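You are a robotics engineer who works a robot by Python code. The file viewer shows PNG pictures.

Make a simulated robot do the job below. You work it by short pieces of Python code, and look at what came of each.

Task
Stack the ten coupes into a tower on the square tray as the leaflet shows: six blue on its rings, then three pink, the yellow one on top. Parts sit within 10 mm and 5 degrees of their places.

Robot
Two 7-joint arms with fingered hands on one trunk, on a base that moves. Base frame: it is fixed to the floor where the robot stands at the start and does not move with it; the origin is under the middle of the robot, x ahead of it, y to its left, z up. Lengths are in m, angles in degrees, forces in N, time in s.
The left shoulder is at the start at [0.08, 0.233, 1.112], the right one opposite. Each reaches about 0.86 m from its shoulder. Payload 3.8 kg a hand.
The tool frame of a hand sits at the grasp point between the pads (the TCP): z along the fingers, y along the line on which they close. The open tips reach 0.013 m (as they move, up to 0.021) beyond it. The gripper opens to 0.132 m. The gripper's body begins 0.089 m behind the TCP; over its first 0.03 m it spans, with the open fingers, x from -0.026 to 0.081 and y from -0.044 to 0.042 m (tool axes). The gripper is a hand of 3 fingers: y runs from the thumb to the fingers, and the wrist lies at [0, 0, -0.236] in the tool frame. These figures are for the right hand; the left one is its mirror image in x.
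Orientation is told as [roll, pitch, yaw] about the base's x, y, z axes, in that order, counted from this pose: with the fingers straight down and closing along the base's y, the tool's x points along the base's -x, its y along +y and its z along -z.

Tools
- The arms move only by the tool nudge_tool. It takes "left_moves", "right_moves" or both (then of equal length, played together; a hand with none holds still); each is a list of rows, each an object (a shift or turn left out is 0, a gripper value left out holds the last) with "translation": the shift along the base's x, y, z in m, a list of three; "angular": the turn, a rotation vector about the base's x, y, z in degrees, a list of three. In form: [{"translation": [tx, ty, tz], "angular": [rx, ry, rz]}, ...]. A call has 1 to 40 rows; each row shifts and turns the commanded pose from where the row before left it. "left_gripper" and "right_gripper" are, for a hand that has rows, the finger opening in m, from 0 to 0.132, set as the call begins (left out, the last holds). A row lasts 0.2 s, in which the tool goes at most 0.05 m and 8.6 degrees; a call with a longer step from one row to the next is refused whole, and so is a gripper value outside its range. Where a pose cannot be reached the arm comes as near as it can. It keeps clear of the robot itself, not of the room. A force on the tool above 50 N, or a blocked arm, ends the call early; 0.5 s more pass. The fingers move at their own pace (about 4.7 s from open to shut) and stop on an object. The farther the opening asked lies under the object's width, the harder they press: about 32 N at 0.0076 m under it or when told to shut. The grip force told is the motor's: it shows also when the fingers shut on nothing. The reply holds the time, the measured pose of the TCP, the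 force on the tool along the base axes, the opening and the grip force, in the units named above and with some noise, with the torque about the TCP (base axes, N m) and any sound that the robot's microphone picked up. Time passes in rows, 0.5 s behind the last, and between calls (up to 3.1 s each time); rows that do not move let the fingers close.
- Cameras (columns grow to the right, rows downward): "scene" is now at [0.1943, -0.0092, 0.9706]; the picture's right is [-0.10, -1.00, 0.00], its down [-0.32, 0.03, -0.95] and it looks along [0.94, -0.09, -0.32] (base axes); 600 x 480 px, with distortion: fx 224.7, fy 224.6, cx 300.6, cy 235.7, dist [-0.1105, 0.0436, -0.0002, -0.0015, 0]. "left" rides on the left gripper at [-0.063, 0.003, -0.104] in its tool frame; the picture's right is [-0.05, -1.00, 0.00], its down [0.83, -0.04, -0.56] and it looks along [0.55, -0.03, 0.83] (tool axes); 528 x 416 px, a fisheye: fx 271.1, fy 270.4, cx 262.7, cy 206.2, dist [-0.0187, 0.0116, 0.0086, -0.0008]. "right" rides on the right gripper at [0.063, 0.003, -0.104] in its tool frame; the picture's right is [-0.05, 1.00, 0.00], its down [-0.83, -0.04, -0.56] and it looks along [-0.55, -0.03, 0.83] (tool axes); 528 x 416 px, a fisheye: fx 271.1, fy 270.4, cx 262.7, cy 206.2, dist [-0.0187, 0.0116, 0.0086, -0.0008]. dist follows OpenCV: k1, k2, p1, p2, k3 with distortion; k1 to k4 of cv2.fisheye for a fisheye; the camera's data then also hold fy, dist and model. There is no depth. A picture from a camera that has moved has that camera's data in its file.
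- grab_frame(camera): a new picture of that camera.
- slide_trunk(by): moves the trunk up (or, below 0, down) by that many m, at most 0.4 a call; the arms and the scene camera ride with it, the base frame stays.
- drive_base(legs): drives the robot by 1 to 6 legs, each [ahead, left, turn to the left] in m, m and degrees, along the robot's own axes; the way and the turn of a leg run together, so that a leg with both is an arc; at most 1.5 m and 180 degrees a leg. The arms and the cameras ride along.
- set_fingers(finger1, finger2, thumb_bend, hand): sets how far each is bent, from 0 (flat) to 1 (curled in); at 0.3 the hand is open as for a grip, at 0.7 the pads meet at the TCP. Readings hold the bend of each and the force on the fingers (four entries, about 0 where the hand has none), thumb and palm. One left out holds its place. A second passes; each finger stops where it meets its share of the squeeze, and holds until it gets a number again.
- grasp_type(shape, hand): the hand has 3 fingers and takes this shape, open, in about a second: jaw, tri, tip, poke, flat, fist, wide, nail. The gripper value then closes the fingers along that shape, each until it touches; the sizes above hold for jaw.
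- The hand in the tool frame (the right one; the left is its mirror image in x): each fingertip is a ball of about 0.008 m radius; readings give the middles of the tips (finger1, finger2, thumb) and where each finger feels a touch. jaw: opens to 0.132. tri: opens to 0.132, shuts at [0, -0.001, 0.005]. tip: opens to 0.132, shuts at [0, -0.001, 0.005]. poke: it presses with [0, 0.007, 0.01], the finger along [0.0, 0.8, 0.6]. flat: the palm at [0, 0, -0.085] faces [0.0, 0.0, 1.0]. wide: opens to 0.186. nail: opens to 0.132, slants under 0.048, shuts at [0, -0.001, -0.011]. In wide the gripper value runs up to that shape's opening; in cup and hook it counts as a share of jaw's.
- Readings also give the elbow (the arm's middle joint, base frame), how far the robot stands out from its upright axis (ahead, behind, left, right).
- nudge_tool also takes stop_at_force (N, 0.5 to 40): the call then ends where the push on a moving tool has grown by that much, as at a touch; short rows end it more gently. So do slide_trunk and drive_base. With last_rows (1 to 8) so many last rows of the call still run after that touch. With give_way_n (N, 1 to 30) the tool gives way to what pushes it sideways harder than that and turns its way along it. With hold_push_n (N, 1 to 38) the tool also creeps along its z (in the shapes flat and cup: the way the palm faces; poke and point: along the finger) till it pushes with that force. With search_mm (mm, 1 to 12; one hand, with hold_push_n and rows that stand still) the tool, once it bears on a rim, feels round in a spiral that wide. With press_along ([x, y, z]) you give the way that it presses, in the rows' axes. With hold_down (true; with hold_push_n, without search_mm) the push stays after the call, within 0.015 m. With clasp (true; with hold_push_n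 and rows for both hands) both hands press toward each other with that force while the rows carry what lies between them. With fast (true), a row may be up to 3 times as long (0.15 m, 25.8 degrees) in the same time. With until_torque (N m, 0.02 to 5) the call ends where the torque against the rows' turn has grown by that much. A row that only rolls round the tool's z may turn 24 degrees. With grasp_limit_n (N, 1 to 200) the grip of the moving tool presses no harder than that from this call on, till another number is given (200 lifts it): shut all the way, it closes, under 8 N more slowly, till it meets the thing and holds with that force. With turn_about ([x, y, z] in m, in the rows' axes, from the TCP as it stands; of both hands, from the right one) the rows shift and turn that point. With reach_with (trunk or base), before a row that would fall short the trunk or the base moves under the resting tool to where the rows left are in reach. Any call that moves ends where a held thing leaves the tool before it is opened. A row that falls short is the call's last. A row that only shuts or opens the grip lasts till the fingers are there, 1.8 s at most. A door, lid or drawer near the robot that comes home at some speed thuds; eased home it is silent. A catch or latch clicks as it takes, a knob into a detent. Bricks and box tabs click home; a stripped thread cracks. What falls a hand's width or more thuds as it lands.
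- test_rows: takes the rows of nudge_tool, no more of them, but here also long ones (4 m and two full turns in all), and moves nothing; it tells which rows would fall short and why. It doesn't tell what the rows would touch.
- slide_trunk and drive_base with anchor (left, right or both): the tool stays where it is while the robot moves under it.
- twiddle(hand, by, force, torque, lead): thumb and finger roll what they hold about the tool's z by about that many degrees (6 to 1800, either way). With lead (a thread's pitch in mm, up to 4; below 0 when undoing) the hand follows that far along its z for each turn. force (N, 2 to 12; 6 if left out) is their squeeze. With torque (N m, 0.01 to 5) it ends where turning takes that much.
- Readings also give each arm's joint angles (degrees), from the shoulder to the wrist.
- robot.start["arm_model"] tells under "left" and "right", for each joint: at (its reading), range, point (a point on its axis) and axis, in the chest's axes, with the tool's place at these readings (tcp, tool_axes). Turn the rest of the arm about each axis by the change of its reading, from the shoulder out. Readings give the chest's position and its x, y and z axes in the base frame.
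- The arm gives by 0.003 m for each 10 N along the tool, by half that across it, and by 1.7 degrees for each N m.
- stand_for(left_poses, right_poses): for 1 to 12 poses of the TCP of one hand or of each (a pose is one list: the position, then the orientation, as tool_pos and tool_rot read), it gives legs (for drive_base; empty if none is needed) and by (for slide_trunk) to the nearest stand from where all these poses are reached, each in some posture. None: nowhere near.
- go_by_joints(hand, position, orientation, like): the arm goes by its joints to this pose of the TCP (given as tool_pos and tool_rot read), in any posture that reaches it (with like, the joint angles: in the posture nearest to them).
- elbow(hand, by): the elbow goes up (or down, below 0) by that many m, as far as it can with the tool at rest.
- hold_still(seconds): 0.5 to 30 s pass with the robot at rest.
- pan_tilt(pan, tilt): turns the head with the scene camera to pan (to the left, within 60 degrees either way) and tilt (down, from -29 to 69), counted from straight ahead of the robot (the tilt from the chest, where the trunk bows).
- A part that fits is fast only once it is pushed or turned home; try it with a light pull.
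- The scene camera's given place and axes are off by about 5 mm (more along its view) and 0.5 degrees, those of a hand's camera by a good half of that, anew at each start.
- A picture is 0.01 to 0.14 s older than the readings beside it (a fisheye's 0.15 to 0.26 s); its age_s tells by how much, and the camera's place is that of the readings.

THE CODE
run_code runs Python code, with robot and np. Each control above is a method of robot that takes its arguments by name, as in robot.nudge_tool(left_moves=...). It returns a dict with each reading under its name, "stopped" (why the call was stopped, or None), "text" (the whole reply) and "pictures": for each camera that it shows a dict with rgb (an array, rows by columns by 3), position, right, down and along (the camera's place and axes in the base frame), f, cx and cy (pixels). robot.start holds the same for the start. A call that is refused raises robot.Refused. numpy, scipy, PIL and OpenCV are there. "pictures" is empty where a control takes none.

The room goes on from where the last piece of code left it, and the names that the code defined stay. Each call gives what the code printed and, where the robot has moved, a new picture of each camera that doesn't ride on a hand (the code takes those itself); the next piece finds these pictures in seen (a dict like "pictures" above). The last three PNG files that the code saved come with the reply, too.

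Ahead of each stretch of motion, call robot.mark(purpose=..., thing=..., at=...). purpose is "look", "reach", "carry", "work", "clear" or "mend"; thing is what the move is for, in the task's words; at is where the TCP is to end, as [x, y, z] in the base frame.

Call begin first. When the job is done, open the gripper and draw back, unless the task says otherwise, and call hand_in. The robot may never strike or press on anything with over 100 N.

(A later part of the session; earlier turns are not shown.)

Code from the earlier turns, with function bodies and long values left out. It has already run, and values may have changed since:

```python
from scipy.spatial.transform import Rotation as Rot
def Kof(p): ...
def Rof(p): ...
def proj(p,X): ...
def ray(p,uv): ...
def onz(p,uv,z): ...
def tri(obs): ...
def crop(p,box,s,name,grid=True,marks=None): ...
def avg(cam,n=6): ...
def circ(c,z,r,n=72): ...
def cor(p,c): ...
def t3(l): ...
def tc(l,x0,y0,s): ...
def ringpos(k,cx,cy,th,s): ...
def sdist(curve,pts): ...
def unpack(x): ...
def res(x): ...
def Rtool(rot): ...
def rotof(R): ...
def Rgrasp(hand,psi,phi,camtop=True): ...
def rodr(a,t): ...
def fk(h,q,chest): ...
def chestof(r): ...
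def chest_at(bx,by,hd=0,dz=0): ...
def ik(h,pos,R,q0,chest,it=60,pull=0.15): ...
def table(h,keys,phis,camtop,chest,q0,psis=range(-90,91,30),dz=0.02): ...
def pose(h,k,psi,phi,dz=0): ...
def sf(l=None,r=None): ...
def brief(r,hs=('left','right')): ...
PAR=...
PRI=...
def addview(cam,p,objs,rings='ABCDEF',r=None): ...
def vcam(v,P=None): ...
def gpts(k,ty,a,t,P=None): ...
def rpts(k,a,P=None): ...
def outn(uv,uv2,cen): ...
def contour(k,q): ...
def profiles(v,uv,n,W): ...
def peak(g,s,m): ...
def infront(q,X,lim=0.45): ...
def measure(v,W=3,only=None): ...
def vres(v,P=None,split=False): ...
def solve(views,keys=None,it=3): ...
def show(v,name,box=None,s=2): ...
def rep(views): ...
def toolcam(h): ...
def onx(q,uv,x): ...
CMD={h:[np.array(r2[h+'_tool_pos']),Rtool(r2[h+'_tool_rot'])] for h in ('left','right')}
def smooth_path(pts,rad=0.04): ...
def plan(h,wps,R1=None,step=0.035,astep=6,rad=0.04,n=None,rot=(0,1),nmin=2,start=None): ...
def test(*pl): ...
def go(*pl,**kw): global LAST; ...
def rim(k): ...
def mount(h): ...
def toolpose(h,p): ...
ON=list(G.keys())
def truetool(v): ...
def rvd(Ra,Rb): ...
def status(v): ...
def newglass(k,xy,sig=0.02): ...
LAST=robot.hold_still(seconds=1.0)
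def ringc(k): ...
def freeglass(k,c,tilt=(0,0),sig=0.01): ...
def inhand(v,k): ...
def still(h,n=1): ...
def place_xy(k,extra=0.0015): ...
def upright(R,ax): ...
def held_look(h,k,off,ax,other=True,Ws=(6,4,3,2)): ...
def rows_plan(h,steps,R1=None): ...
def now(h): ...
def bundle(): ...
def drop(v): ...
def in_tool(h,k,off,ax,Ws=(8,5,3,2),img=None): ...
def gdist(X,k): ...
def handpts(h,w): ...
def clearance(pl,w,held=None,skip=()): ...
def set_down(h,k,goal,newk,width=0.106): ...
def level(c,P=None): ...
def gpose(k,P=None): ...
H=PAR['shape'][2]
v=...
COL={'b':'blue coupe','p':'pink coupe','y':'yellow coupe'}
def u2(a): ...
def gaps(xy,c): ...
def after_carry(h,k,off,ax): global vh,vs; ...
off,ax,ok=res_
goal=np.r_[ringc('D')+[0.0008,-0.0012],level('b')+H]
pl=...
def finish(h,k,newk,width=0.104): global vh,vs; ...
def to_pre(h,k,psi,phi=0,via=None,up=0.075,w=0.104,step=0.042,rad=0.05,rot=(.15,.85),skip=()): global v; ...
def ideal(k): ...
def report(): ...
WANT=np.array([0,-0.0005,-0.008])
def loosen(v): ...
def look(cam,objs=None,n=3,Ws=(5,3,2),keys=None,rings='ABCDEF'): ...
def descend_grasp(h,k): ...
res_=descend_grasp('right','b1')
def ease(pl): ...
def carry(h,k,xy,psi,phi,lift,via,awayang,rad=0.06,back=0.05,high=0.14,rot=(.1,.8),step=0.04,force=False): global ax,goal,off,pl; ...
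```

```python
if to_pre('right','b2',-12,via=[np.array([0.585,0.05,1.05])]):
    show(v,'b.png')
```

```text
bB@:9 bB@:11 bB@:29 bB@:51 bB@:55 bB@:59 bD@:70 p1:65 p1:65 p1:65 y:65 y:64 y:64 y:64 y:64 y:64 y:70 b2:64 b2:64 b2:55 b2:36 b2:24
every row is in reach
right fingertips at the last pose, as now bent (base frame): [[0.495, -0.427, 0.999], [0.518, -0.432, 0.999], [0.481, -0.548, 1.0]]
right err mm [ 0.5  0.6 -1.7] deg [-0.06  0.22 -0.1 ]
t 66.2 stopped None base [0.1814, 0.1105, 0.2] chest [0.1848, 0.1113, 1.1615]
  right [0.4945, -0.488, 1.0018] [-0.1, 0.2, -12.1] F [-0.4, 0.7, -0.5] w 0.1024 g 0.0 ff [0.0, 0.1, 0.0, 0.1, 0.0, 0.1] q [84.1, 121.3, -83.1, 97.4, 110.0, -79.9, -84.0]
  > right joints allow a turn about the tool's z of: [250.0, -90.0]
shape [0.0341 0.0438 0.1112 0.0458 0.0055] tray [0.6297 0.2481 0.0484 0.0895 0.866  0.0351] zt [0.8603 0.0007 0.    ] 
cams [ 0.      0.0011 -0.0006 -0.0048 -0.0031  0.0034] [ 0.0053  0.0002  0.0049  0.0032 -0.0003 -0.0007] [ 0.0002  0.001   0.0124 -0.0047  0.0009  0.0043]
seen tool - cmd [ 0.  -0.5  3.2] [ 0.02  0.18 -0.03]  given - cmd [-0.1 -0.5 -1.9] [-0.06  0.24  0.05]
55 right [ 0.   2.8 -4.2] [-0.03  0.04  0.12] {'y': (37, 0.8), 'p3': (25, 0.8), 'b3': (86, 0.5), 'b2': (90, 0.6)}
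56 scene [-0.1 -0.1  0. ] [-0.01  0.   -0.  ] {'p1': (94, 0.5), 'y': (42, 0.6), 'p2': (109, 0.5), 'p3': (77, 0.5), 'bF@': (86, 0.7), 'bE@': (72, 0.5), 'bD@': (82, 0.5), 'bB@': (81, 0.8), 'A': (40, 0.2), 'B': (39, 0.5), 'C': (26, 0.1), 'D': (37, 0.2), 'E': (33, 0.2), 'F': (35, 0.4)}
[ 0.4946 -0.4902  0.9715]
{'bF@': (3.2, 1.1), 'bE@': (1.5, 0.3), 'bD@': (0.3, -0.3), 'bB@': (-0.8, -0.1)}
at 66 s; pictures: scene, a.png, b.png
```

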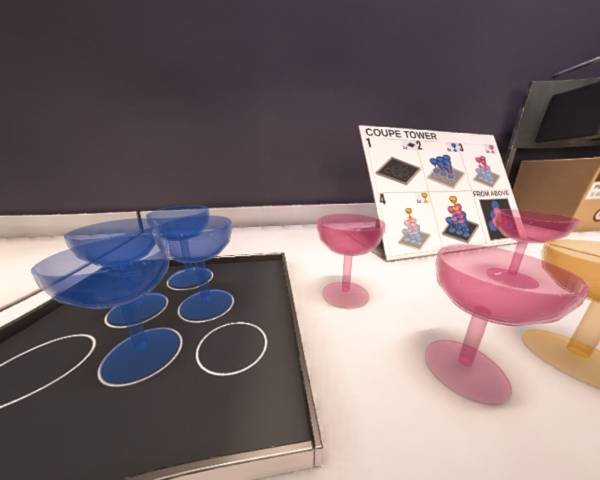

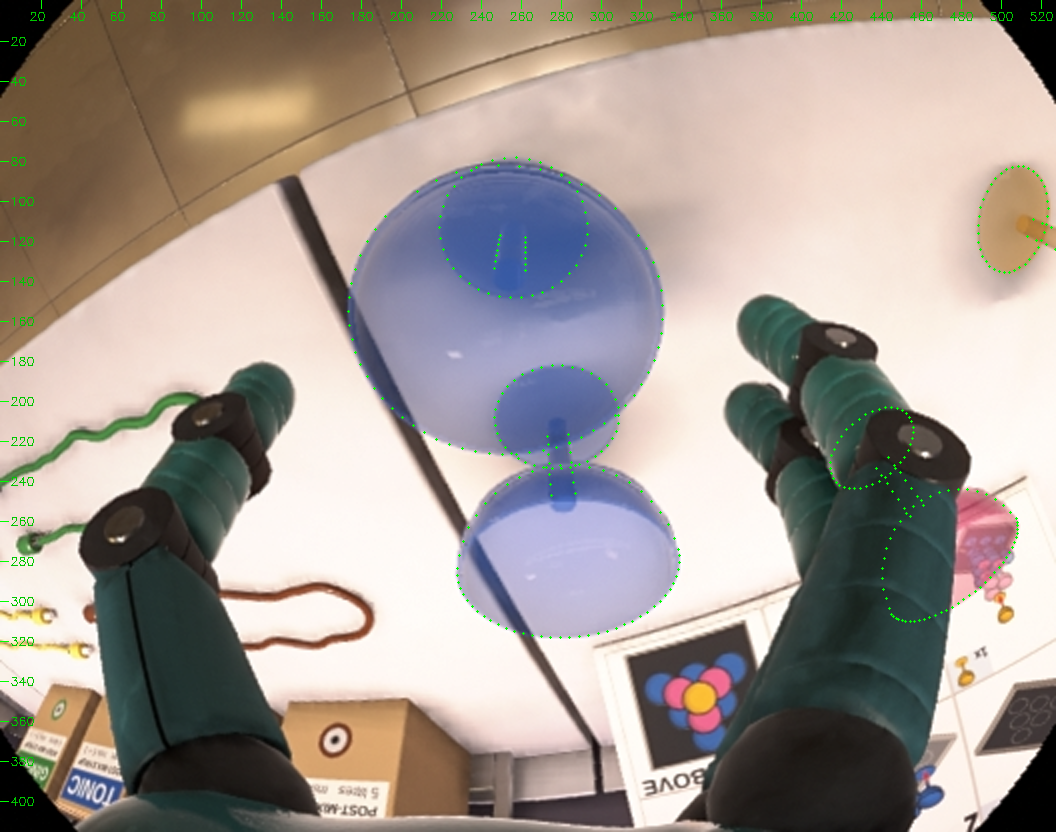

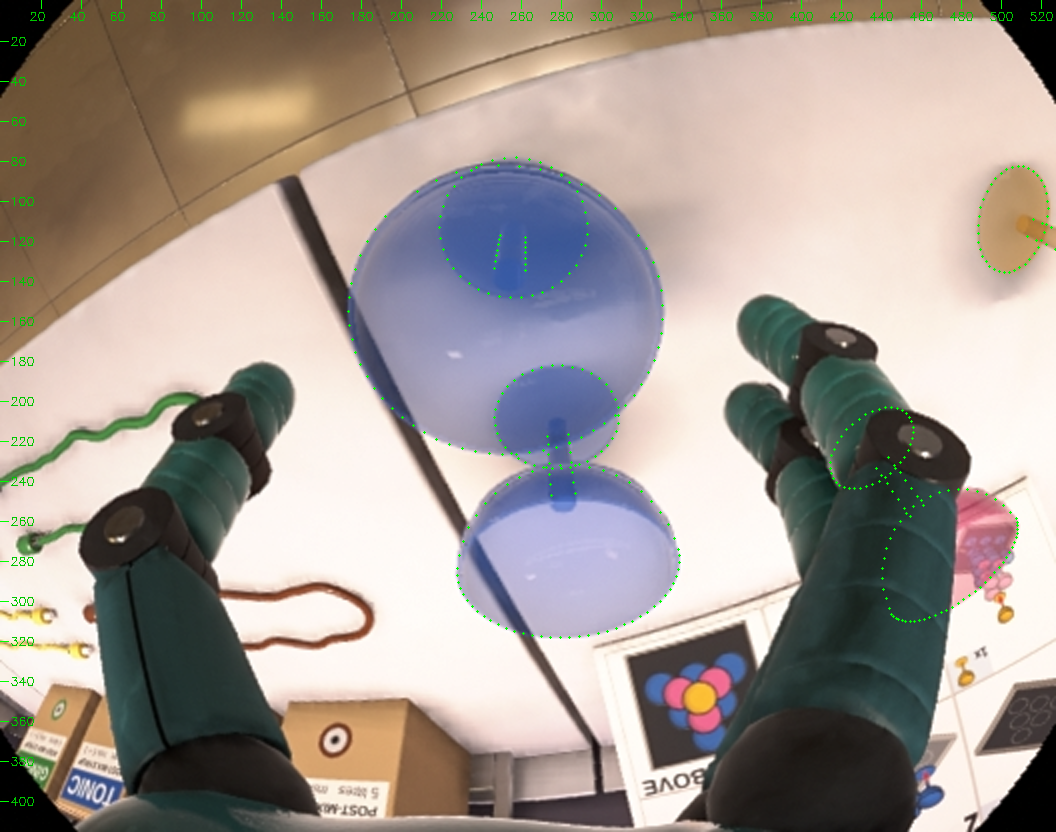

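```python
def good(h='right'): return res_ is not None and res_[2] and LAST[h+'_grasp_force']>4 and 0.07<LAST[h+'_gripper_width']<0.085 and min(LAST[h+'_finger forces'][:2])>1.5
res_=descend_grasp('right','b2')
if good():
    carry('right','b2',ringc('C')+[-0.0006,0.0017],-57,0,0.147,[np.array([0.565,0.08,1.112])],140,back=0.042,high=0.145,rad=[.06,.1,.055])
```

```text
in tool [-0.8 -0.9 35. ] tilt [0.02 0.2 ] n 85 res 0.57
right err mm [-0.1  0.7 -0.9] deg [-0.08  0.12 -0.1 ]
t 67.5 stopped None base [0.1814, 0.1105, 0.2] chest [0.1848, 0.1113, 1.1615]
  right [0.4945, -0.4885, 0.9645] [-0.1, 0.1, -12.1] F [0.4, -0.9, 0.9] w 0.1024 g 0.1 ff [0.0, 0.0, 0.0, 0.0, 0.1, 0.0] q [81.3, 119.8, -86.6, 98.2, 109.6, -73.1, -83.8]
  > right joints allow a turn about the tool's z of: [250.0, -80.0]
in tool [ 1.   0.1 -6. ] tilt [-0.18  0.07] n 91 res 0.44
right err mm [-0.3  0.5 -0.8] deg [-0.08  0.12 -0.1 ]
t 69.3 stopped None base [0.1814, 0.1104, 0.2] chest [0.1848, 0.1113, 1.1615]
  right [0.4943, -0.4887, 0.9646] [-0.1, 0.1, -12.1] F [-0.2, -1.0, -0.8] w 0.0773 g 6.3 ff [3.1, 2.7, 0.1, 0.0, 5.6, 0.0] q [81.3, 119.9, -86.6, 98.2, 109.6, -73.1, -83.8]
  > right joints allow a turn about the tool's z of: [250.0, -80.0]
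[[0.0127, 0.0459, 0.005], [-0.0125, 0.0446, 0.0047], [0.0009, -0.0502, 0.0044]] [[0.0102, 0.0395, 0.0037], [-0.0093, 0.0389, 0.0039], [0.0002, -0.044, -0.0048]]
in tool [ 0.9 -0.7 -7. ] tilt [-0.21  0.03] n 73 res 0.53
gaps {'bE@': 4.5, 'bB@': 3.8}
b3:22 b3:25 b3:38 b3:31 b3:34 b3:49 b3:64 y:84 y:52 y:37 y:37 y:36 y:36 p1:36 p1:36 p1:36 p1:36 p1:38 p2:58 bB@:55 bB@:32 bB@:31 bB@:32 bB@:32 bB@:33 bB@:29 bB@:33 bB@:36 bB@:18 bB@:12
every row is in reach
right fingertips at the last pose, as now bent (base frame): [[0.599, 0.377, 0.981], [0.611, 0.357, 0.981], [0.525, 0.315, 0.982]]
right err mm [ 1.1 -0.4  1.8] deg [ 0.13 -0.15 -0.1 ]
t 75.9 stopped None base [0.1814, 0.1105, 0.2] chest [0.1848, 0.1115, 1.1634]
  right [0.5682, 0.3411, 0.9869] [0.1, 0.3, -57.1] F [-1.0, 0.4, 0.3] w 0.0771 g 5.9 ff [3.4, 3.0, 0.1, 0.0, 6.2, 0.0] q [121.1, -1.6, -80.0, 55.9, 105.2, -85.9, 48.9]
  > right joints allow a turn about the tool's z of: [130.0, -220.0]
seen tool - cmd [-0.4 -0.6  2.3] [ 0.11 -0.07 -0.07]  given - cmd [ 1.3 -0.6  2.3] [ 0.11 -0.04 -0.09]
60 right [-1.6 -0.8 -0.5] [-0.01  0.03 -0.  ] {'p1': (17, 0.7), 'y': (5, 2.0), 'p2': (95, 0.5), 'p3': (50, 0.3), 'bF@': (45, 0.9), 'bE@': (37, 1.2), 'bD@': (65, 0.8), 'bB@': (65, 1.0), 'b2h': (52, 0.5), 'A': (13, 0.3), 'B': (13, 0.7), 'D': (11, 0.2), 'E': (8, 0.2), 'F': (10, 0.2)}
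61 scene [-0.1 -0.2  0.1] [-0.03  0.01 -0.01] {'p1': (93, 0.5), 'y': (41, 0.6), 'p2': (108, 0.5), 'p3': (80, 0.6), 'bF@': (86, 0.7), 'bE@': (76, 0.8), 'bD@': (86, 0.5), 'bB@': (68, 0.8), 'b2h': (39, 0.8), 'A': (40, 0.3), 'B': (38, 0.4), 'C': (19, 0.2), 'D': (37, 0.1), 'E': (23, 0.2), 'F': (35, 0.2)}
rim [0.5658 0.3404 0.9934] foot [0.5659 0.3414 0.8822] tilt [ 0.5519 -0.024 ] in hand (array([ 0.   , -0.001, -0.006]), array([-0.0022, -0.0052, -1.    ]))
goal [0.5731 0.3367 0.9779]
at 76 s; pictures: scene, a.png, b.png
```

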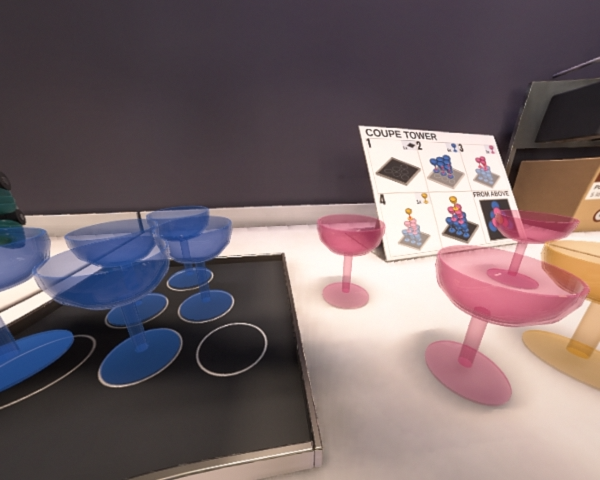

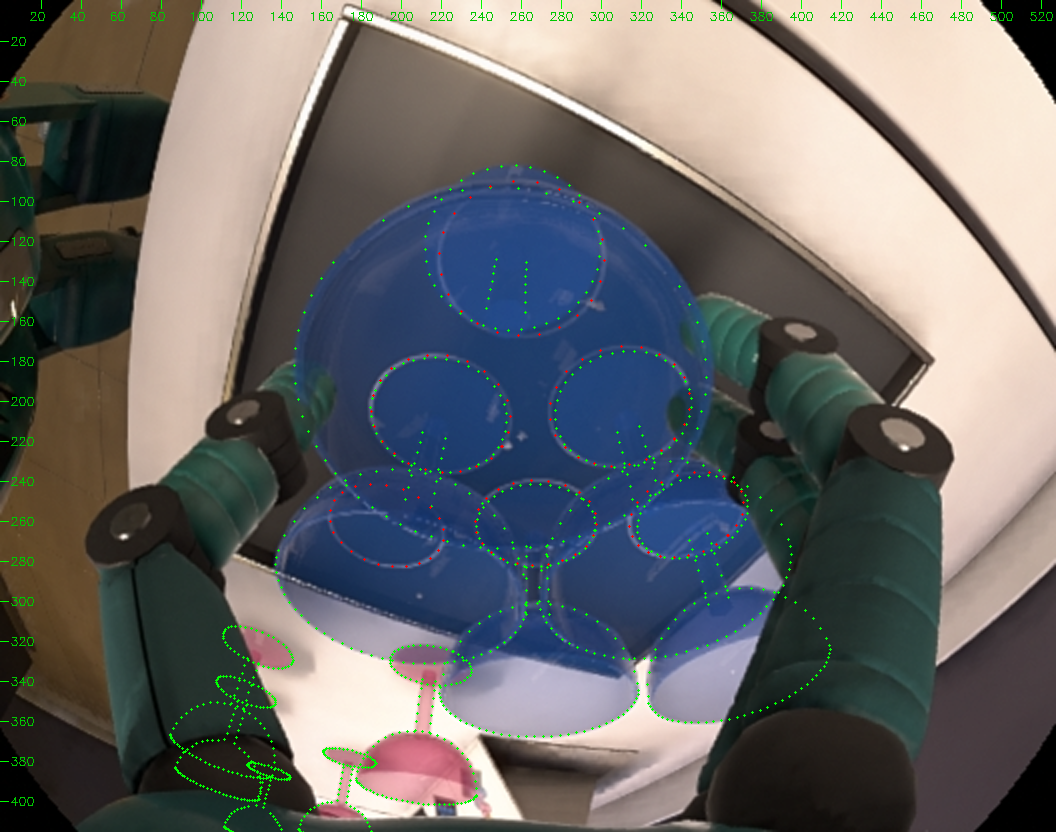

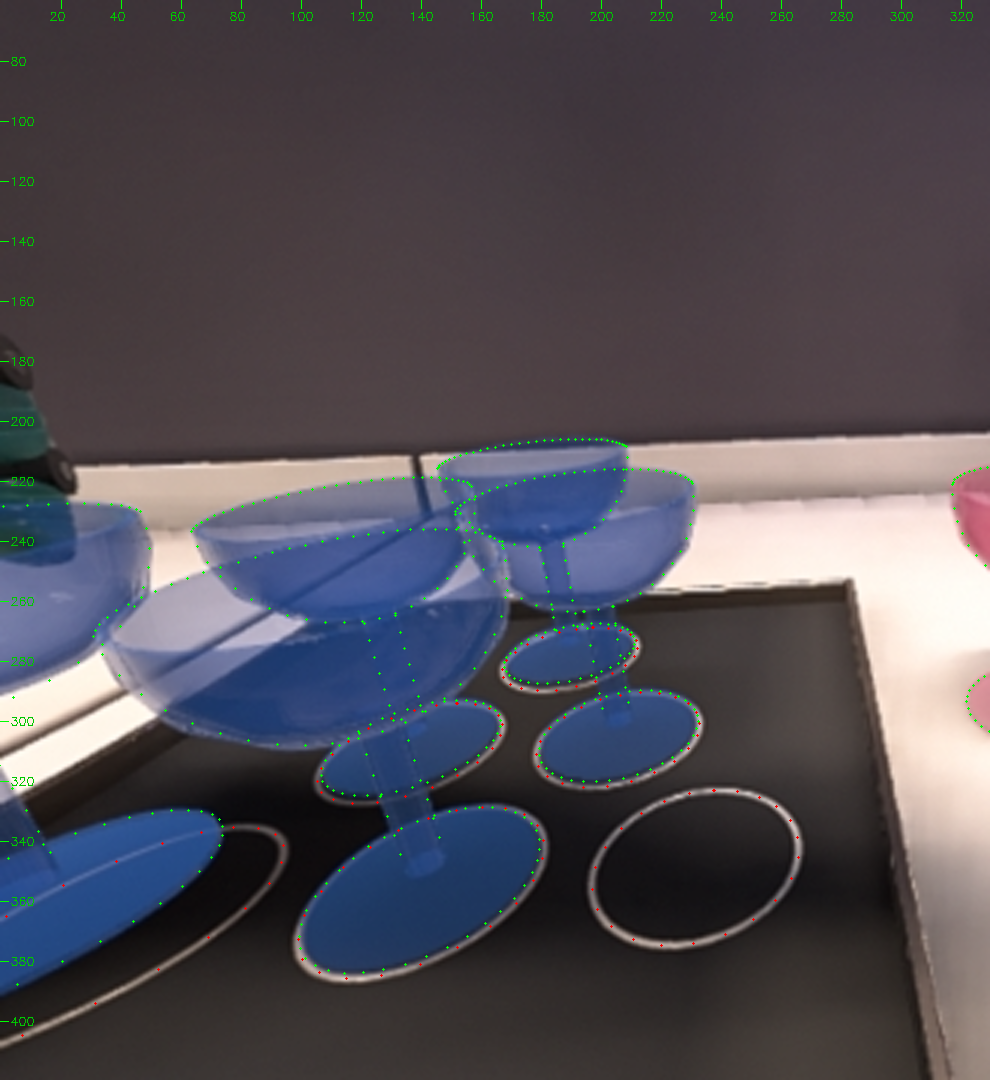

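```python
goal[:2]+=[-0.0004,0.0005]
finish('right','b2h','bC@'); vl=look('left',n=2); rep([vl]); report(); show(vl,'b.png',box=(380,20,528,260),s=4)
```

```text
seen tool - cmd [-0.4 -0.6  2.2] [ 0.11 -0.07 -0.07]  given - cmd [ 1.3 -0.6  2.3] [ 0.11 -0.04 -0.09]
62 right [-1.6 -0.8 -0.4] [-0.01  0.03 -0.01] {'p1': (20, 0.8), 'p2': (94, 0.5), 'p3': (48, 0.3), 'bF@': (40, 0.9), 'bE@': (38, 1.3), 'bD@': (66, 0.7), 'bB@': (65, 1.0), 'b2h': (54, 0.5), 'A': (12, 0.3), 'B': (13, 0.7), 'D': (11, 0.3), 'E': (8, 0.2), 'F': (10, 0.3), 'y': (5, 1.9)}
63 scene [-0.1 -0.2  0.1] [-0.03  0.02 -0.01] {'p1': (94, 0.6), 'y': (40, 0.6), 'p2': (109, 0.5), 'p3': (81, 0.6), 'bF@': (87, 0.7), 'bE@': (75, 0.8), 'bD@': (84, 0.4), 'bB@': (70, 0.8), 'b2h': (39, 0.9), 'A': (40, 0.3), 'B': (38, 0.4), 'C': (18, 0.1), 'D': (37, 0.1), 'E': (23, 0.2), 'F': (35, 0.2)}
rim [0.5659 0.3406 0.9934] foot [0.5659 0.3414 0.8822] tilt [0.4433 0.0057] in hand (array([ 0.0002, -0.0008, -0.006 ]), array([-0.0009, -0.0038, -1.    ]))
goal [0.5727 0.3372 0.9779]
right err mm [ 0.2 -0.   4.8] deg [ 0.08 -0.07 -0.  ]
t 78.0 stopped stopped in row 8 (right hand): the force on the tool changed by as much as was asked; the commanded pose now lies on the row's line, as far along as the tool got base [0.1814, 0.1105, 0.2] chest [0.1847, 0.1114, 1.1634]
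  right [0.5741, 0.3377, 0.9709] [0.0, 0.3, -57.0] F [0.0, -0.6, -0.2] w 0.077 g 6.1 ff [3.4, 2.9, 0.0, 0.0, 6.3, 0.0] q [119.3, -1.6, -80.8, 56.0, 103.9, -84.8, 48.3]
  > right joints allow a turn about the tool's z of: [130.0, -220.0]
  > stopped in row 8 (right hand): the force on the tool changed by as much as was asked; the commanded pose now lies on the row's line, as far along as the tool got
moved [  5.9  -5.5 -16.8] expected [  6.8  -3.8 -15.5]
right err mm [1.1 1.6 0.2] deg [ 0.08 -0.07 -0.  ]
t 79.3 stopped None base [0.1814, 0.1105, 0.2] chest [0.1848, 0.1115, 1.1634]
  right [0.5741, 0.3377, 0.9708] [0.0, 0.3, -57.0] F [0.1, 0.0, 0.6] w 0.1008 g 0.1 ff [0.0, 0.1, 0.1, 0.0, 0.0, 0.1] q [119.3, -1.6, -80.8, 55.9, 104.0, -84.9, 48.3]
  > right joints allow a turn about the tool's z of: [130.0, -220.0]
seen tool - cmd [-0.   1.2 -0.6] [ 0.06 -0.18 -0.05]  given - cmd [ 1.3 -0.6 -0.1] [ 0.13 -0.03  0.02]
64 right [-0.4 -2.4 -0.9] [-0.13  0.04  0.11] {'p1': (16, 0.8), 'p2': (72, 0.6), 'p3': (42, 0.4), 'bF@': (40, 0.8), 'bE@': (43, 1.1), 'bD@': (68, 0.8), 'bB@': (69, 0.8), 'bC@': (68, 0.9), 'A': (13, 0.4), 'B': (12, 0.4), 'C': (18, 0.6), 'D': (15, 0.3), 'E': (12, 0.2), 'F': (14, 0.9)}
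65 scene [-0.1 -0.1  0. ] [-0.01  0.01 -0.01] {'p1': (94, 0.6), 'y': (41, 0.6), 'p2': (110, 0.5), 'p3': (82, 0.6), 'bF@': (86, 0.6), 'bE@': (75, 0.7), 'bD@': (82, 0.5), 'bB@': (73, 0.8), 'bC@': (43, 1.1), 'A': (40, 0.3), 'B': (38, 0.4), 'C': (21, 0.2), 'D': (38, 0.2), 'E': (23, 0.2), 'F': (35, 0.2)}
from goal [-0.3  0.7]
66 left [ 1.  -0.2 -0.1] [-0.06 -0.08  0.02] {'bF@': (34, 0.9), 'bE@': (39, 0.6), 'bD@': (10, 1.8), 'bB@': (52, 0.4), 'bC@': (58, 1.2), 'C': (28, 0.3), 'E': (20, 0.1), 'F': (37, 0.3)}
{'bF@': (3.2, 1.1), 'bE@': (1.5, 0.3), 'bD@': (0.3, -0.3), 'bB@': (-0.8, -0.1), 'bC@': (-1.3, 2.9)}
at 79 s; pictures: scene, a.png, b.png
```

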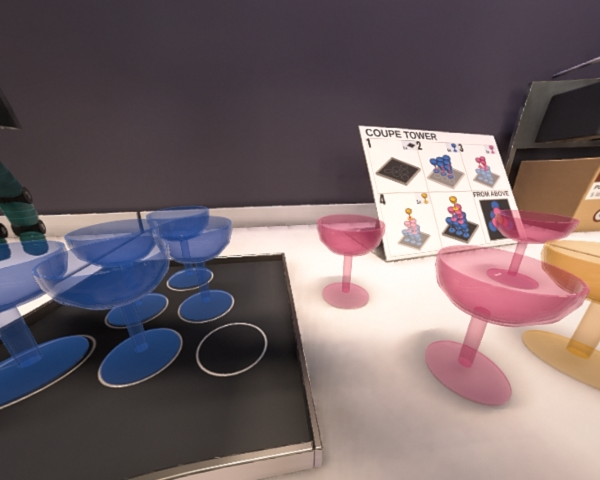

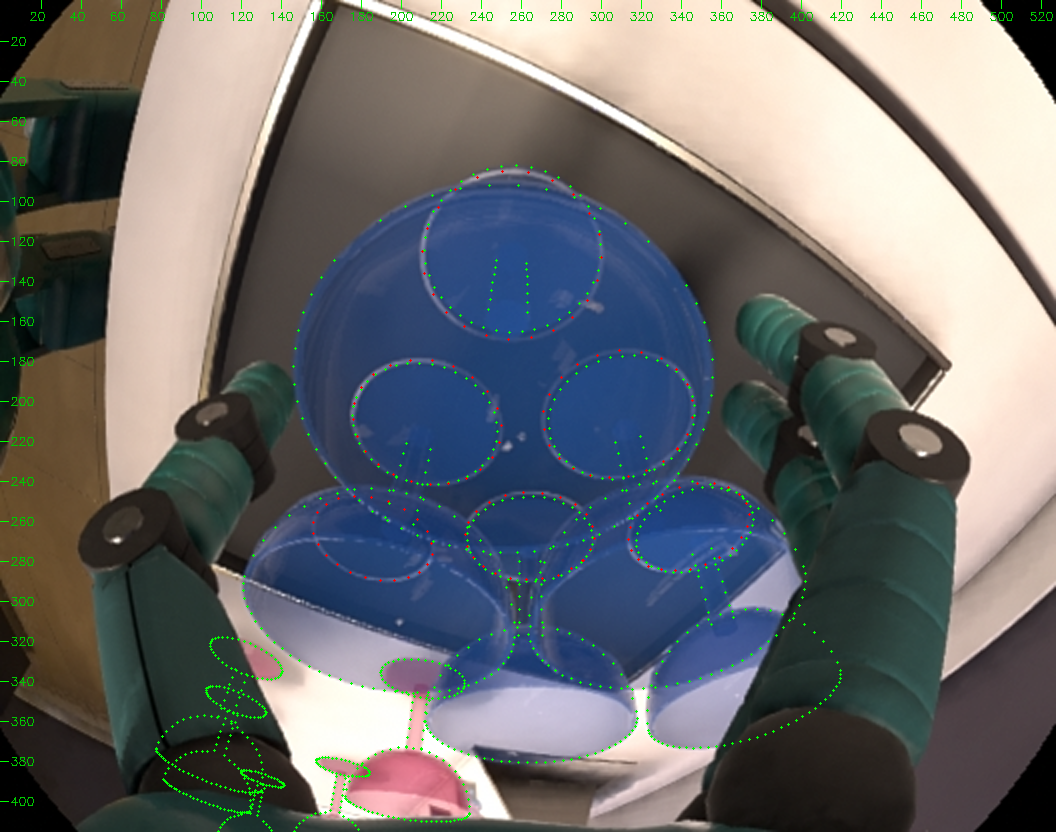

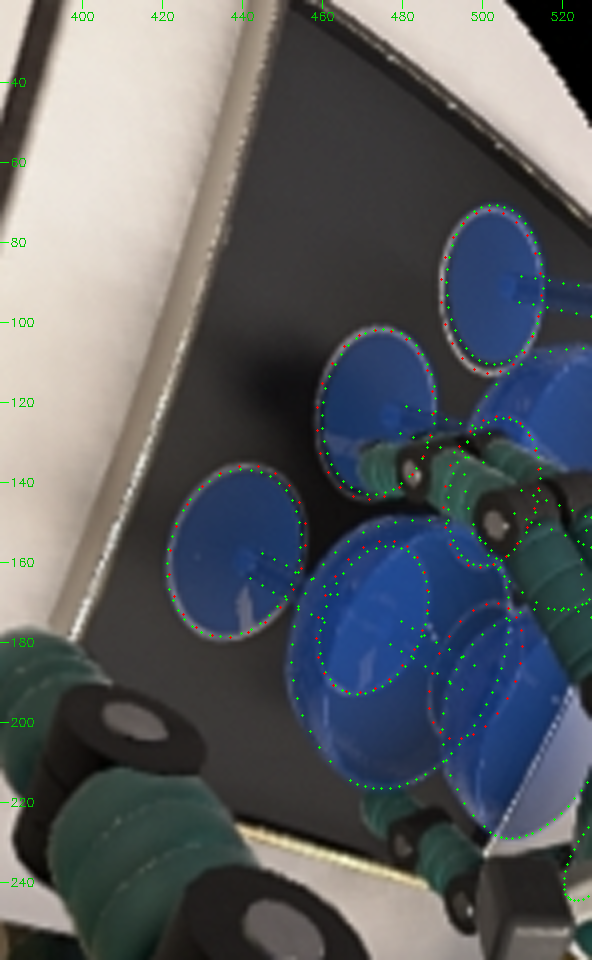

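```python
to_pre('right','b3',-15,up=0.085)
```

```text
bC@:8 bC@:10 bC@:32 bE@:58 bE@:63 bD@:63 bD@:63 bD@:62 bD@:67 p1:68 p2:68 p1:67 y:67 y:67 y:66 y:70 y:71 p3:68 p3:66 b3:64 b3:64 b3:56 b3:36 b3:24
every row is in reach
right fingertips at the last pose, as now bent (base frame): [[0.606, -0.43, 0.998], [0.629, -0.438, 0.998], [0.587, -0.55, 0.999]]
right err mm [ 1.4  4.  -0.3] deg [-0.02  0.32 -0.1 ]
t 84.6 stopped None base [0.1814, 0.1105, 0.2] chest [0.1845, 0.1115, 1.1637]
  right [0.6027, -0.4905, 1.0033] [-0.1, 0.3, -15.1] F [-0.5, -0.1, 0.4] w 0.1009 g 0.0 ff [0.0, 0.0, 0.0, 0.1, 0.1, 0.1] q [79.7, 101.0, -71.1, 75.2, 105.3, -87.6, -80.8]
  > right joints allow a turn about the tool's z of: [250.0, -90.0]
shape [0.0342 0.0438 0.1112 0.0459 0.0055] tray [0.6298 0.248  0.0484 0.0896 0.866  0.0352] zt [0.8603 0.0006 0.    ] 
cams [ 0.0002  0.0009 -0.0007 -0.005  -0.0032  0.0035] [ 0.005   0.0002  0.0048  0.0033 -0.0003 -0.0006] [ 0.0004  0.001   0.0124 -0.0047  0.0009  0.0043]
seen tool - cmd [ 1.5  2.9 -0.3] [-0.02  0.53 -0.21]  given - cmd [ 3.   3.2 -0.3] [-0.06  0.32 -0.16]
67 right [-0.6 -0.6 -0.7] [ 0.21 -0.05  0.03] {'y': (10, 0.2), 'p3': (76, 0.6), 'b3': (92, 0.5)}
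68 scene [-0.1 -0.1 -0. ] [-0.01  0.   -0.01] {'p1': (95, 0.5), 'y': (43, 0.6), 'p2': (110, 0.5), 'p3': (81, 0.5), 'bF@': (87, 0.7), 'bE@': (72, 0.6), 'bD@': (86, 0.5), 'bB@': (75, 0.8), 'bC@': (45, 0.9), 'A': (40, 0.3), 'B': (38, 0.4), 'C': (25, 0.1), 'D': (37, 0.2), 'E': (32, 0.2), 'F': (35, 0.2)}
[ 0.6026 -0.4959  0.9715]
{'bF@': (3.2, 1.1), 'bE@': (1.6, 0.3), 'bD@': (0.3, -0.3), 'bB@': (-0.8, -0.2), 'bC@': (-1.3, 2.9)}
at 85 s; pictures: scene, a.png
```

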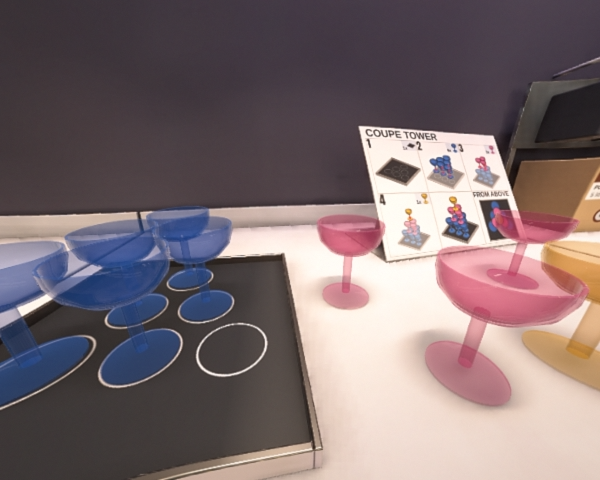

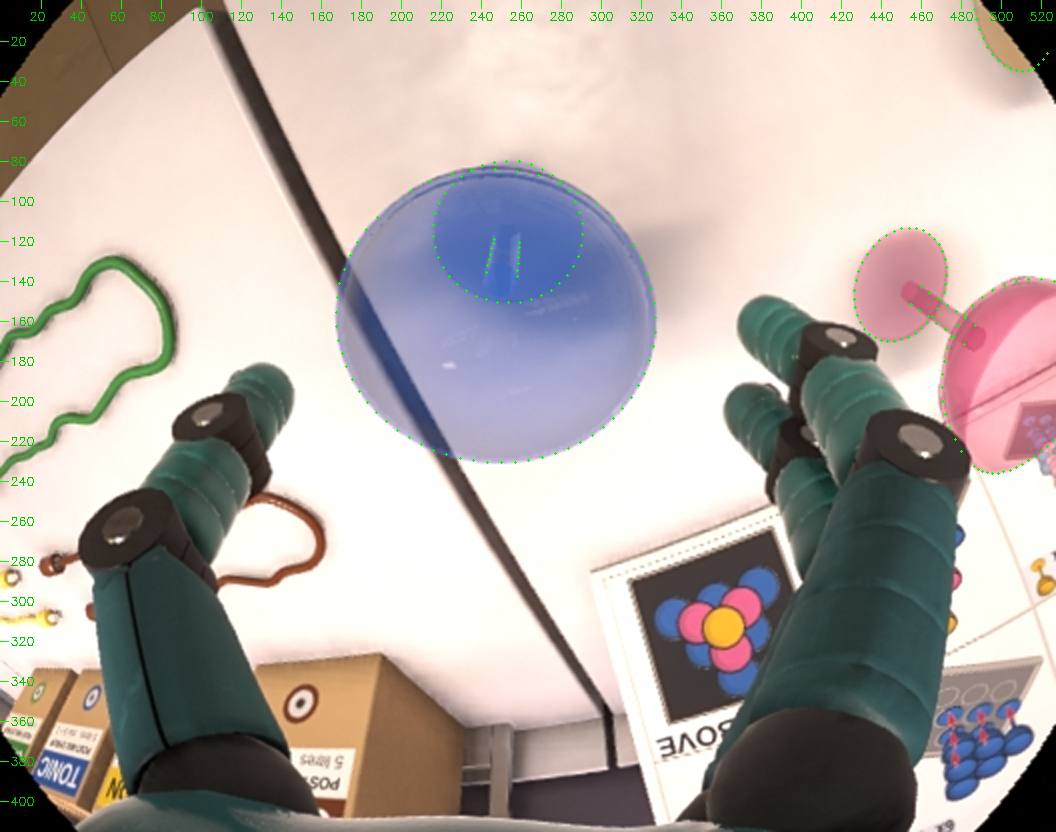

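```python
res_=descend_grasp('right','b3')
if good():
    carry('right','b3',ringc('A')+[-0.0009,-0.0019],63,0,0.147,[],243,back=0.045,high=0.14,rad=[.11,.06],rot=(.15,.85))
```

```text
in tool [-1.2 -4.1 31.8] tilt [-0.19  0.17] n 91 res 0.46
right err mm [0.6 3.4 0.1] deg [-0.12  0.34 -0.1 ]
t 85.9 stopped None base [0.1814, 0.1105, 0.2] chest [0.1849, 0.1115, 1.1632]
  right [0.6013, -0.4951, 0.9639] [-0.2, 0.3, -15.1] F [1.0, 0.0, -0.2] w 0.1009 g 0.0 ff [0.1, 0.0, 0.2, 0.0, 0.0, 0.1] q [80.2, 100.6, -78.6, 75.9, 107.0, -80.7, -81.6]
  > right joints allow a turn about the tool's z of: [250.0, -90.0]
in tool [-1.1  0.3 -7.2] tilt [-0.12  0.1 ] n 94 res 0.43
right err mm [0.6 3.3 0.2] deg [-0.14  0.25 -0.1 ]
t 87.7 stopped None base [0.1814, 0.1104, 0.2] chest [0.1849, 0.1114, 1.1632]
  right [0.6013, -0.4952, 0.964] [-0.2, 0.2, -15.1] F [-0.6, 0.2, -0.2] w 0.0776 g 5.8 ff [2.7, 2.7, 0.0, 0.0, 5.4, 0.0] q [80.2, 100.7, -78.5, 75.9, 107.0, -80.7, -81.6]
  > right joints allow a turn about the tool's z of: [250.0, -90.0]
[[0.0115, 0.0468, 0.0049], [-0.0123, 0.0455, 0.0056], [0.0002, -0.0503, 0.0037]] [[0.0103, 0.0401, 0.0033], [-0.0105, 0.0403, 0.0037], [0.0008, -0.043, -0.0043]]
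in tool [-1.2 -0.  -8.3] tilt [-0.02  0.15] n 82 res 0.38
gaps {'bD@': 3.9, 'bB@': 3.7}
p3:111 p3:114 p3:123 p3:122 p3:98 p3:73 p3:52 p3:41 p3:39 y:36 y:36 y:36 p1:36 p1:36 p1:35 p1:35 p1:35 p2:48 p2:58 bD@:44 lip:40 bD@:21 bD@:14
every row is in reach
right fingertips at the last pose, as now bent (base frame): [[0.532, 0.158, 0.979], [0.543, 0.179, 0.978], [0.623, 0.125, 0.98]]
right err mm [ 2.5  2.5 -0.5] deg [0.06 0.09 0.1 ]
t 92.9 stopped None base [0.1814, 0.1105, 0.2] chest [0.1852, 0.1115, 1.1629]
  right [0.5795, 0.1469, 0.9842] [0.0, 0.3, 63.1] F [0.1, 0.5, -0.7] w 0.0766 g 5.5 ff [3.1, 3.3, 0.0, 0.0, 6.2, 0.1] q [107.2, 32.6, -74.2, 99.8, 97.5, -89.5, -63.1]
  > right joints allow a turn about the tool's z of: [240.0, -110.0]
seen tool - cmd [ 2.2  2.2 -0.2] [0.09 0.01 0.02]  given - cmd [ 1.7  2.6 -0.1] [0.02 0.1  0.11]
72 right [-0.4 -0.4  0.1] [-0.1  -0.08  0.05] {'p2': (50, 0.8), 'bF@': (57, 0.7), 'bE@': (67, 0.7), 'bD@': (70, 0.9), 'bB@': (58, 1.1), 'bC@': (42, 0.8), 'b3h': (56, 1.2), 'A': (19, 0.4), 'B': (26, 0.5), 'C': (5, 0.3), 'D': (30, 0.3), 'E': (12, 0.3), 'F': (5, 0.4)}
73 scene [-0.2 -0.1  0. ] [-0.02  0.02 -0.  ] {'p1': (93, 0.7), 'y': (45, 0.7), 'p2': (110, 0.6), 'p3': (78, 0.5), 'bF@': (24, 1.0), 'bE@': (58, 0.7), 'bD@': (65, 0.6), 'bB@': (71, 0.8), 'bC@': (47, 1.0), 'b3h': (71, 0.5), 'A': (27, 0.3), 'B': (38, 0.4), 'C': (25, 0.2), 'D': (35, 0.2), 'E': (33, 0.3), 'F': (15, 0.4)}
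rim [0.5802 0.1477 0.9918] foot [0.5802 0.1474 0.8806] tilt [-0.1698 -0.0324] in hand (array([-0.0014, -0.0003, -0.0073]), array([ 0.0017,  0.0009, -1.    ]))
goal [0.5816 0.1541 0.9778]
at 93 s; pictures: scene, a.png, b.png
```

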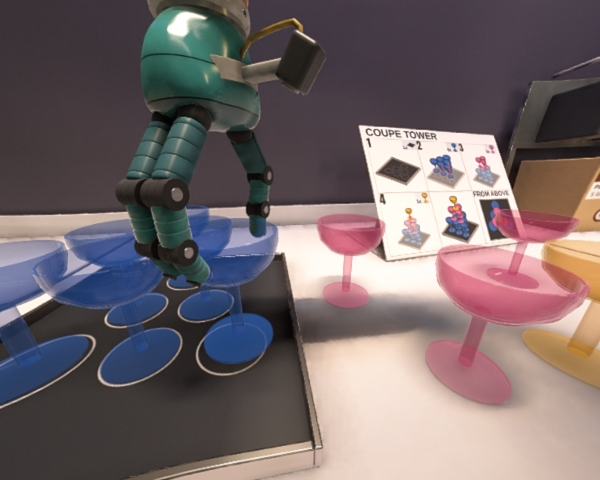

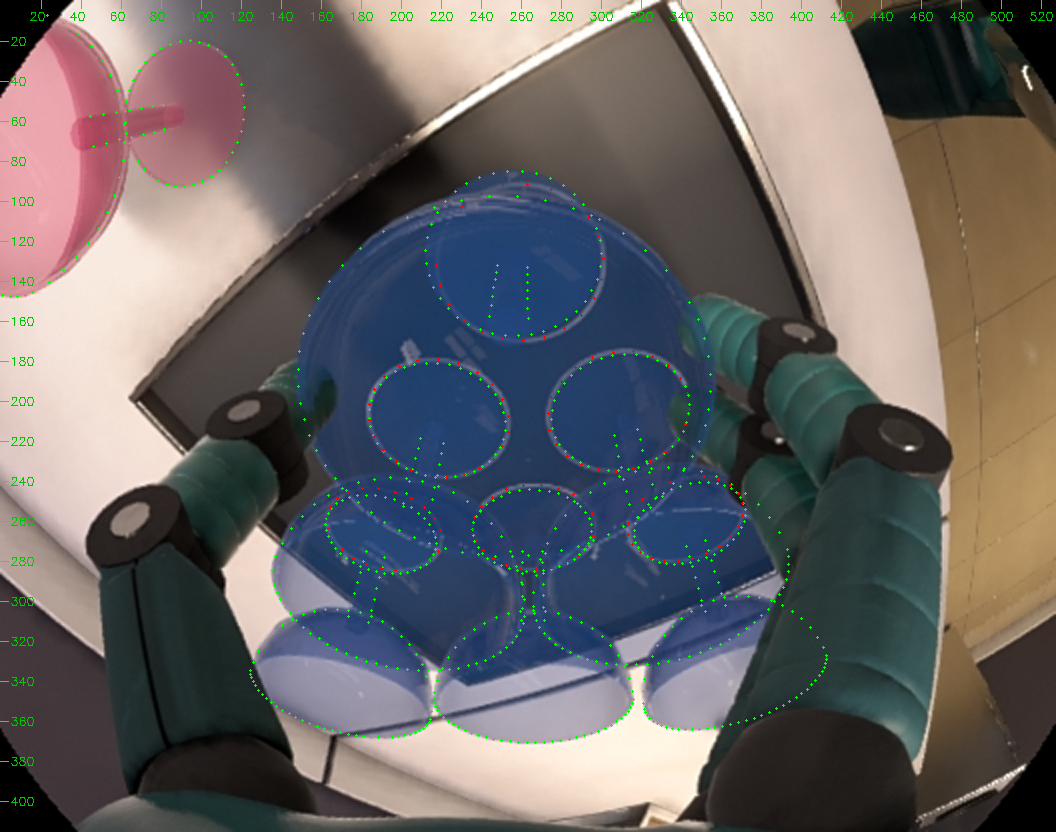

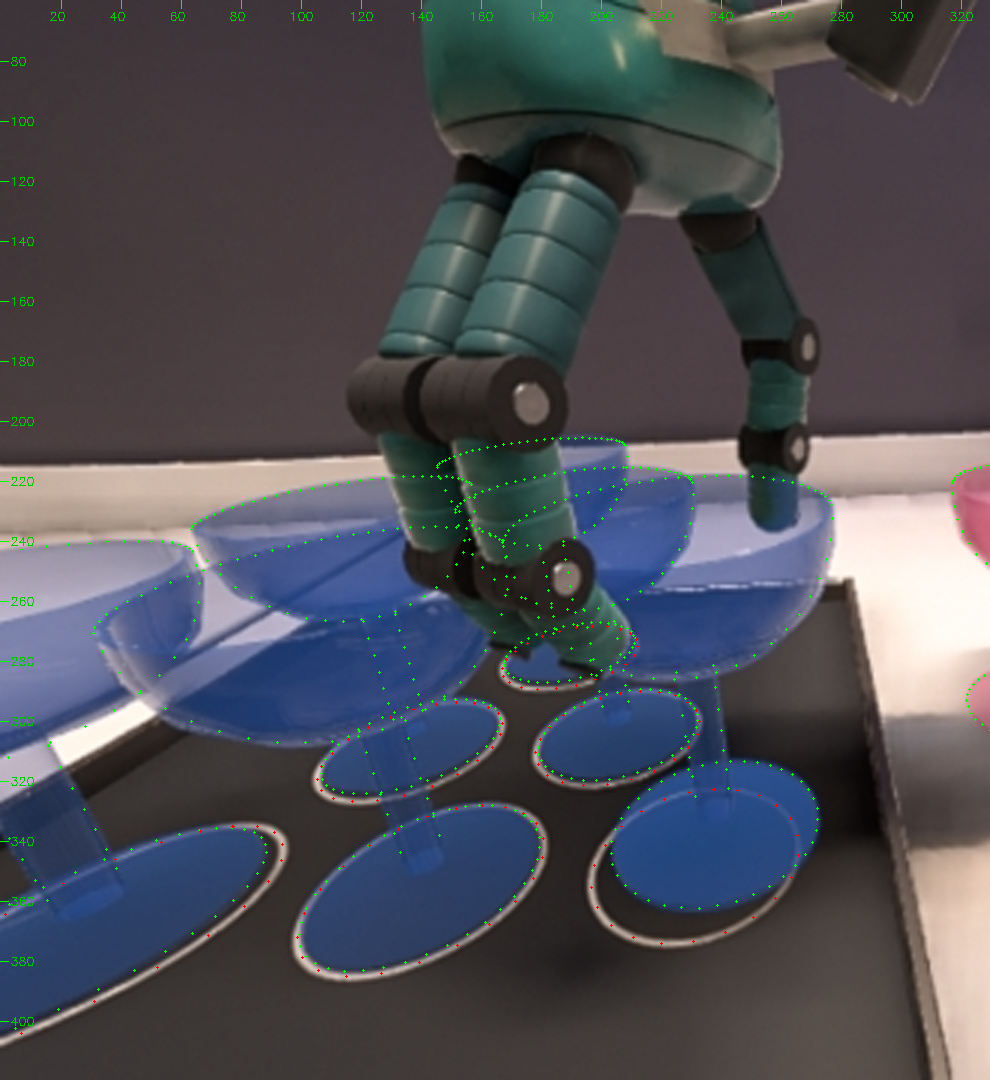

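```python
finish('right','b3h','bA@'); report()
def seqtest(poses):
    st=CMD['right']; rows=[]
    for p,R in poses:
        rows.append({'translation':[float(x) for x in p-st[0]],'angular':[float(x) for x in np.degrees(Rot.from_matrix(R@st[1].T).as_rotvec())]}); st=[p,R]
    print('   ',robot.test_rows(right_moves=rows)['text'].split('\n')[0])
    q=LAST['right_joint angles']
    s=''
    for p,R in poses:
        q,e,m=ik('right',p,R,q,chestof(LAST)); s+=f' {m:.0f}' if e<1e-3 else ' X'
    print('    margins',s)
Zv=np.array([0,0,1.])
for k,ps,dst,pd in [('p2',40,'pF@',45),('p3',0,'pC@',0),('p1',45,'pA@',63),('y',45,'yT@',50),('y',70,'yT@',55)]:
    for phi in (0,10,18):
        print(k,dst,phi); Ra=Rgrasp('right',ps,phi,False); Rb=Rgrasp('right',pd,phi,False); a=rim(k)-Ra@WANT; b=np.r_[ideal(dst),level(dst[0])+H]-Rb@WANT
        seqtest([(a+Zv*.08,Ra),(a,Ra),(np.r_[a[:2],b[2]+.035],Ra),(b+Zv*.035,Rb),(b,Rb),(b-Rb[:,2]*.06,Rb)])
```

```text
seen tool - cmd [ 2.2  2.2 -0.2] [0.1  0.01 0.02]  given - cmd [ 1.7  2.6 -0.1] [0.02 0.1  0.11]
74 right [-0.4 -0.4  0.1] [-0.11 -0.08  0.05] {'p2': (49, 0.8), 'bF@': (56, 0.7), 'bE@': (66, 0.6), 'bD@': (69, 0.9), 'bB@': (59, 1.0), 'bC@': (41, 0.6), 'b3h': (58, 1.1), 'A': (20, 0.4), 'B': (26, 0.5), 'C': (6, 0.4), 'D': (30, 0.3), 'E': (12, 0.4), 'F': (7, 0.5)}
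75 scene [-0.2 -0.1  0. ] [-0.01  0.02 -0.  ] {'p1': (89, 0.6), 'y': (42, 0.6), 'p2': (110, 0.6), 'p3': (80, 0.5), 'bF@': (23, 1.0), 'bE@': (54, 0.6), 'bD@': (64, 0.5), 'bB@': (69, 0.9), 'bC@': (46, 1.0), 'b3h': (72, 0.5), 'A': (28, 0.3), 'B': (38, 0.4), 'C': (25, 0.2), 'D': (35, 0.2), 'E': (33, 0.3), 'F': (15, 0.5)}
rim [0.58   0.1476 0.9918] foot [0.5802 0.1474 0.8806] tilt [-0.1137 -0.1004] in hand (array([-0.0012, -0.0003, -0.0073]), array([ 0.003 ,  0.0015, -1.    ]))
goal [0.5816 0.1541 0.9778]
right err mm [1.1 1.7 1.8] deg [0.06 0.09 0.1 ]
t 94.9 stopped stopped in row 8 (right hand): the force on the tool changed by as much as was asked; the commanded pose now lies on the row's line, as far along as the tool got base [0.1814, 0.1105, 0.2] chest [0.1851, 0.1114, 1.1629]
  right [0.5796, 0.1527, 0.969] [0.0, 0.3, 63.1] F [-0.1, -0.5, 1.6] w 0.0766 g 6.0 ff [3.2, 3.1, 0.0, 0.0, 6.3, 0.0] q [106.2, 31.2, -75.0, 98.9, 96.1, -88.6, -63.0]
  > right joints allow a turn about the tool's z of: [270.0, -110.0]
  > stopped in row 8 (right hand): the force on the tool changed by as much as was asked; the commanded pose now lies on the row's line, as far along as the tool got
moved [  0.9   6.9 -14.2] expected [  1.5   6.6 -14. ]
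right err mm [ 1.7  1.5 -1.5] deg [0.06 0.09 0.1 ]
t 96.3 stopped None base [0.1814, 0.1105, 0.2] chest [0.1852, 0.1115, 1.1629]
  right [0.5797, 0.1527, 0.9689] [0.0, 0.3, 63.1] F [0.1, 0.0, -0.8] w 0.1025 g 0.0 ff [0.0, 0.0, 0.0, 0.0, 0.1, 0.1] q [106.2, 31.2, -75.1, 98.9, 96.0, -88.6, -62.9]
  > right joints allow a turn about the tool's z of: [270.0, -110.0]
seen tool - cmd [ 2.1  1.6 -1.2] [-0.04  0.05 -0.02]  given - cmd [ 1.8  2.7 -0.1] [-0.06  0.1   0.09]
76 right [-0.6 -1.4  0.5] [-0.04 -0.09  0.07] {'p2': (55, 0.9), 'bF@': (55, 0.7), 'bE@': (72, 0.9), 'bD@': (74, 1.0), 'bB@': (60, 1.0), 'bC@': (45, 0.6), 'bA@': (62, 1.7), 'A': (19, 1.1), 'B': (28, 0.2), 'C': (13, 0.7), 'D': (29, 0.2), 'E': (15, 0.3)}
77 scene [-0.2  0.   0.1] [0.   0.02 0.  ] {'p1': (87, 0.6), 'y': (41, 0.6), 'p2': (109, 0.5), 'p3': (78, 0.5), 'bF@': (42, 0.8), 'bE@': (37, 0.8), 'bD@': (47, 0.4), 'bB@': (64, 0.7), 'bC@': (47, 1.0), 'bA@': (61, 0.9), 'A': (38, 0.5), 'B': (38, 0.4), 'C': (25, 0.2), 'D': (14, 0.3), 'E': (20, 0.2)}
from goal [-0.7 -0.2]
{'bF@': (3.2, 1.1), 'bE@': (1.6, 0.3), 'bD@': (0.3, -0.3), 'bB@': (-0.8, -0.2), 'bC@': (-1.3, 2.9), 'bA@': (-1.6, -2.1)}
p2 pF@ 0
    every row is in reach
    margins  28 35 23 16 20 12
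p2 pF@ 10
    every row is in reach
    margins  34 39 30 28 31 26
p2 pF@ 18
    every row is in reach
    margins  35 32 35 35 37 33
p3 pC@ 0
    every row is in reach
    margins  24 34 17 20 23 17
p3 pC@ 10
    every row is in reach
    margins  31 42 23 25 28 23
p3 pC@ 18
    every row is in reach
    margins  39 37 29 27 30 26
p1 pA@ 0
    every row is in reach
    margins  16 12 22 23 27 21
p1 pA@ 10
    every row is in reach
    margins  9 6 15 31 34 29
p1 pA@ 18
    every row is in reach
    margins  4 1 11 35 39 35
y yT@ 0
    right hand would fall short: row 6 (row 6: joint 6 at its end (1 is at the shoulder); short by 0.005 m and 0.0 degrees; no clear posture reaches the last pose from here; it does with the base 0.1 m ahead and 0.0 to the left; it does with the tool turned by [11.0, -10.0, 0.0] degrees about the base axes; with reach_with the robot looks for a place from which the rows are in reach)
    margins  17 13 5 7 12 0
y yT@ 10
    every row is in reach
    margins  13 9 9 19 22 16
y yT@ 18
    every row is in reach
    margins  10 7 14 25 29 24
y yT@ 0
    right hand would fall short: row 6 (row 6: joint 6 at its end (1 is at the shoulder); short by 0.004 m and 0.0 degrees; no clear posture reaches the last pose from here; it does with the base 0.1 m ahead and 0.0 to the left; it does with the tool turned by [12.0, -9.0, 0.0] degrees about the base axes; with reach_with the robot looks for a place from which the rows are in reach)
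    margins  17 13 5 7 12 0
y yT@ 10
    every row is in reach
    margins  16 13 8 19 22 16
y yT@ 18
    every row is in reach
    margins  16 13 12 26 29 24
at 96 s; pictures: scene, b.png, a.png
```

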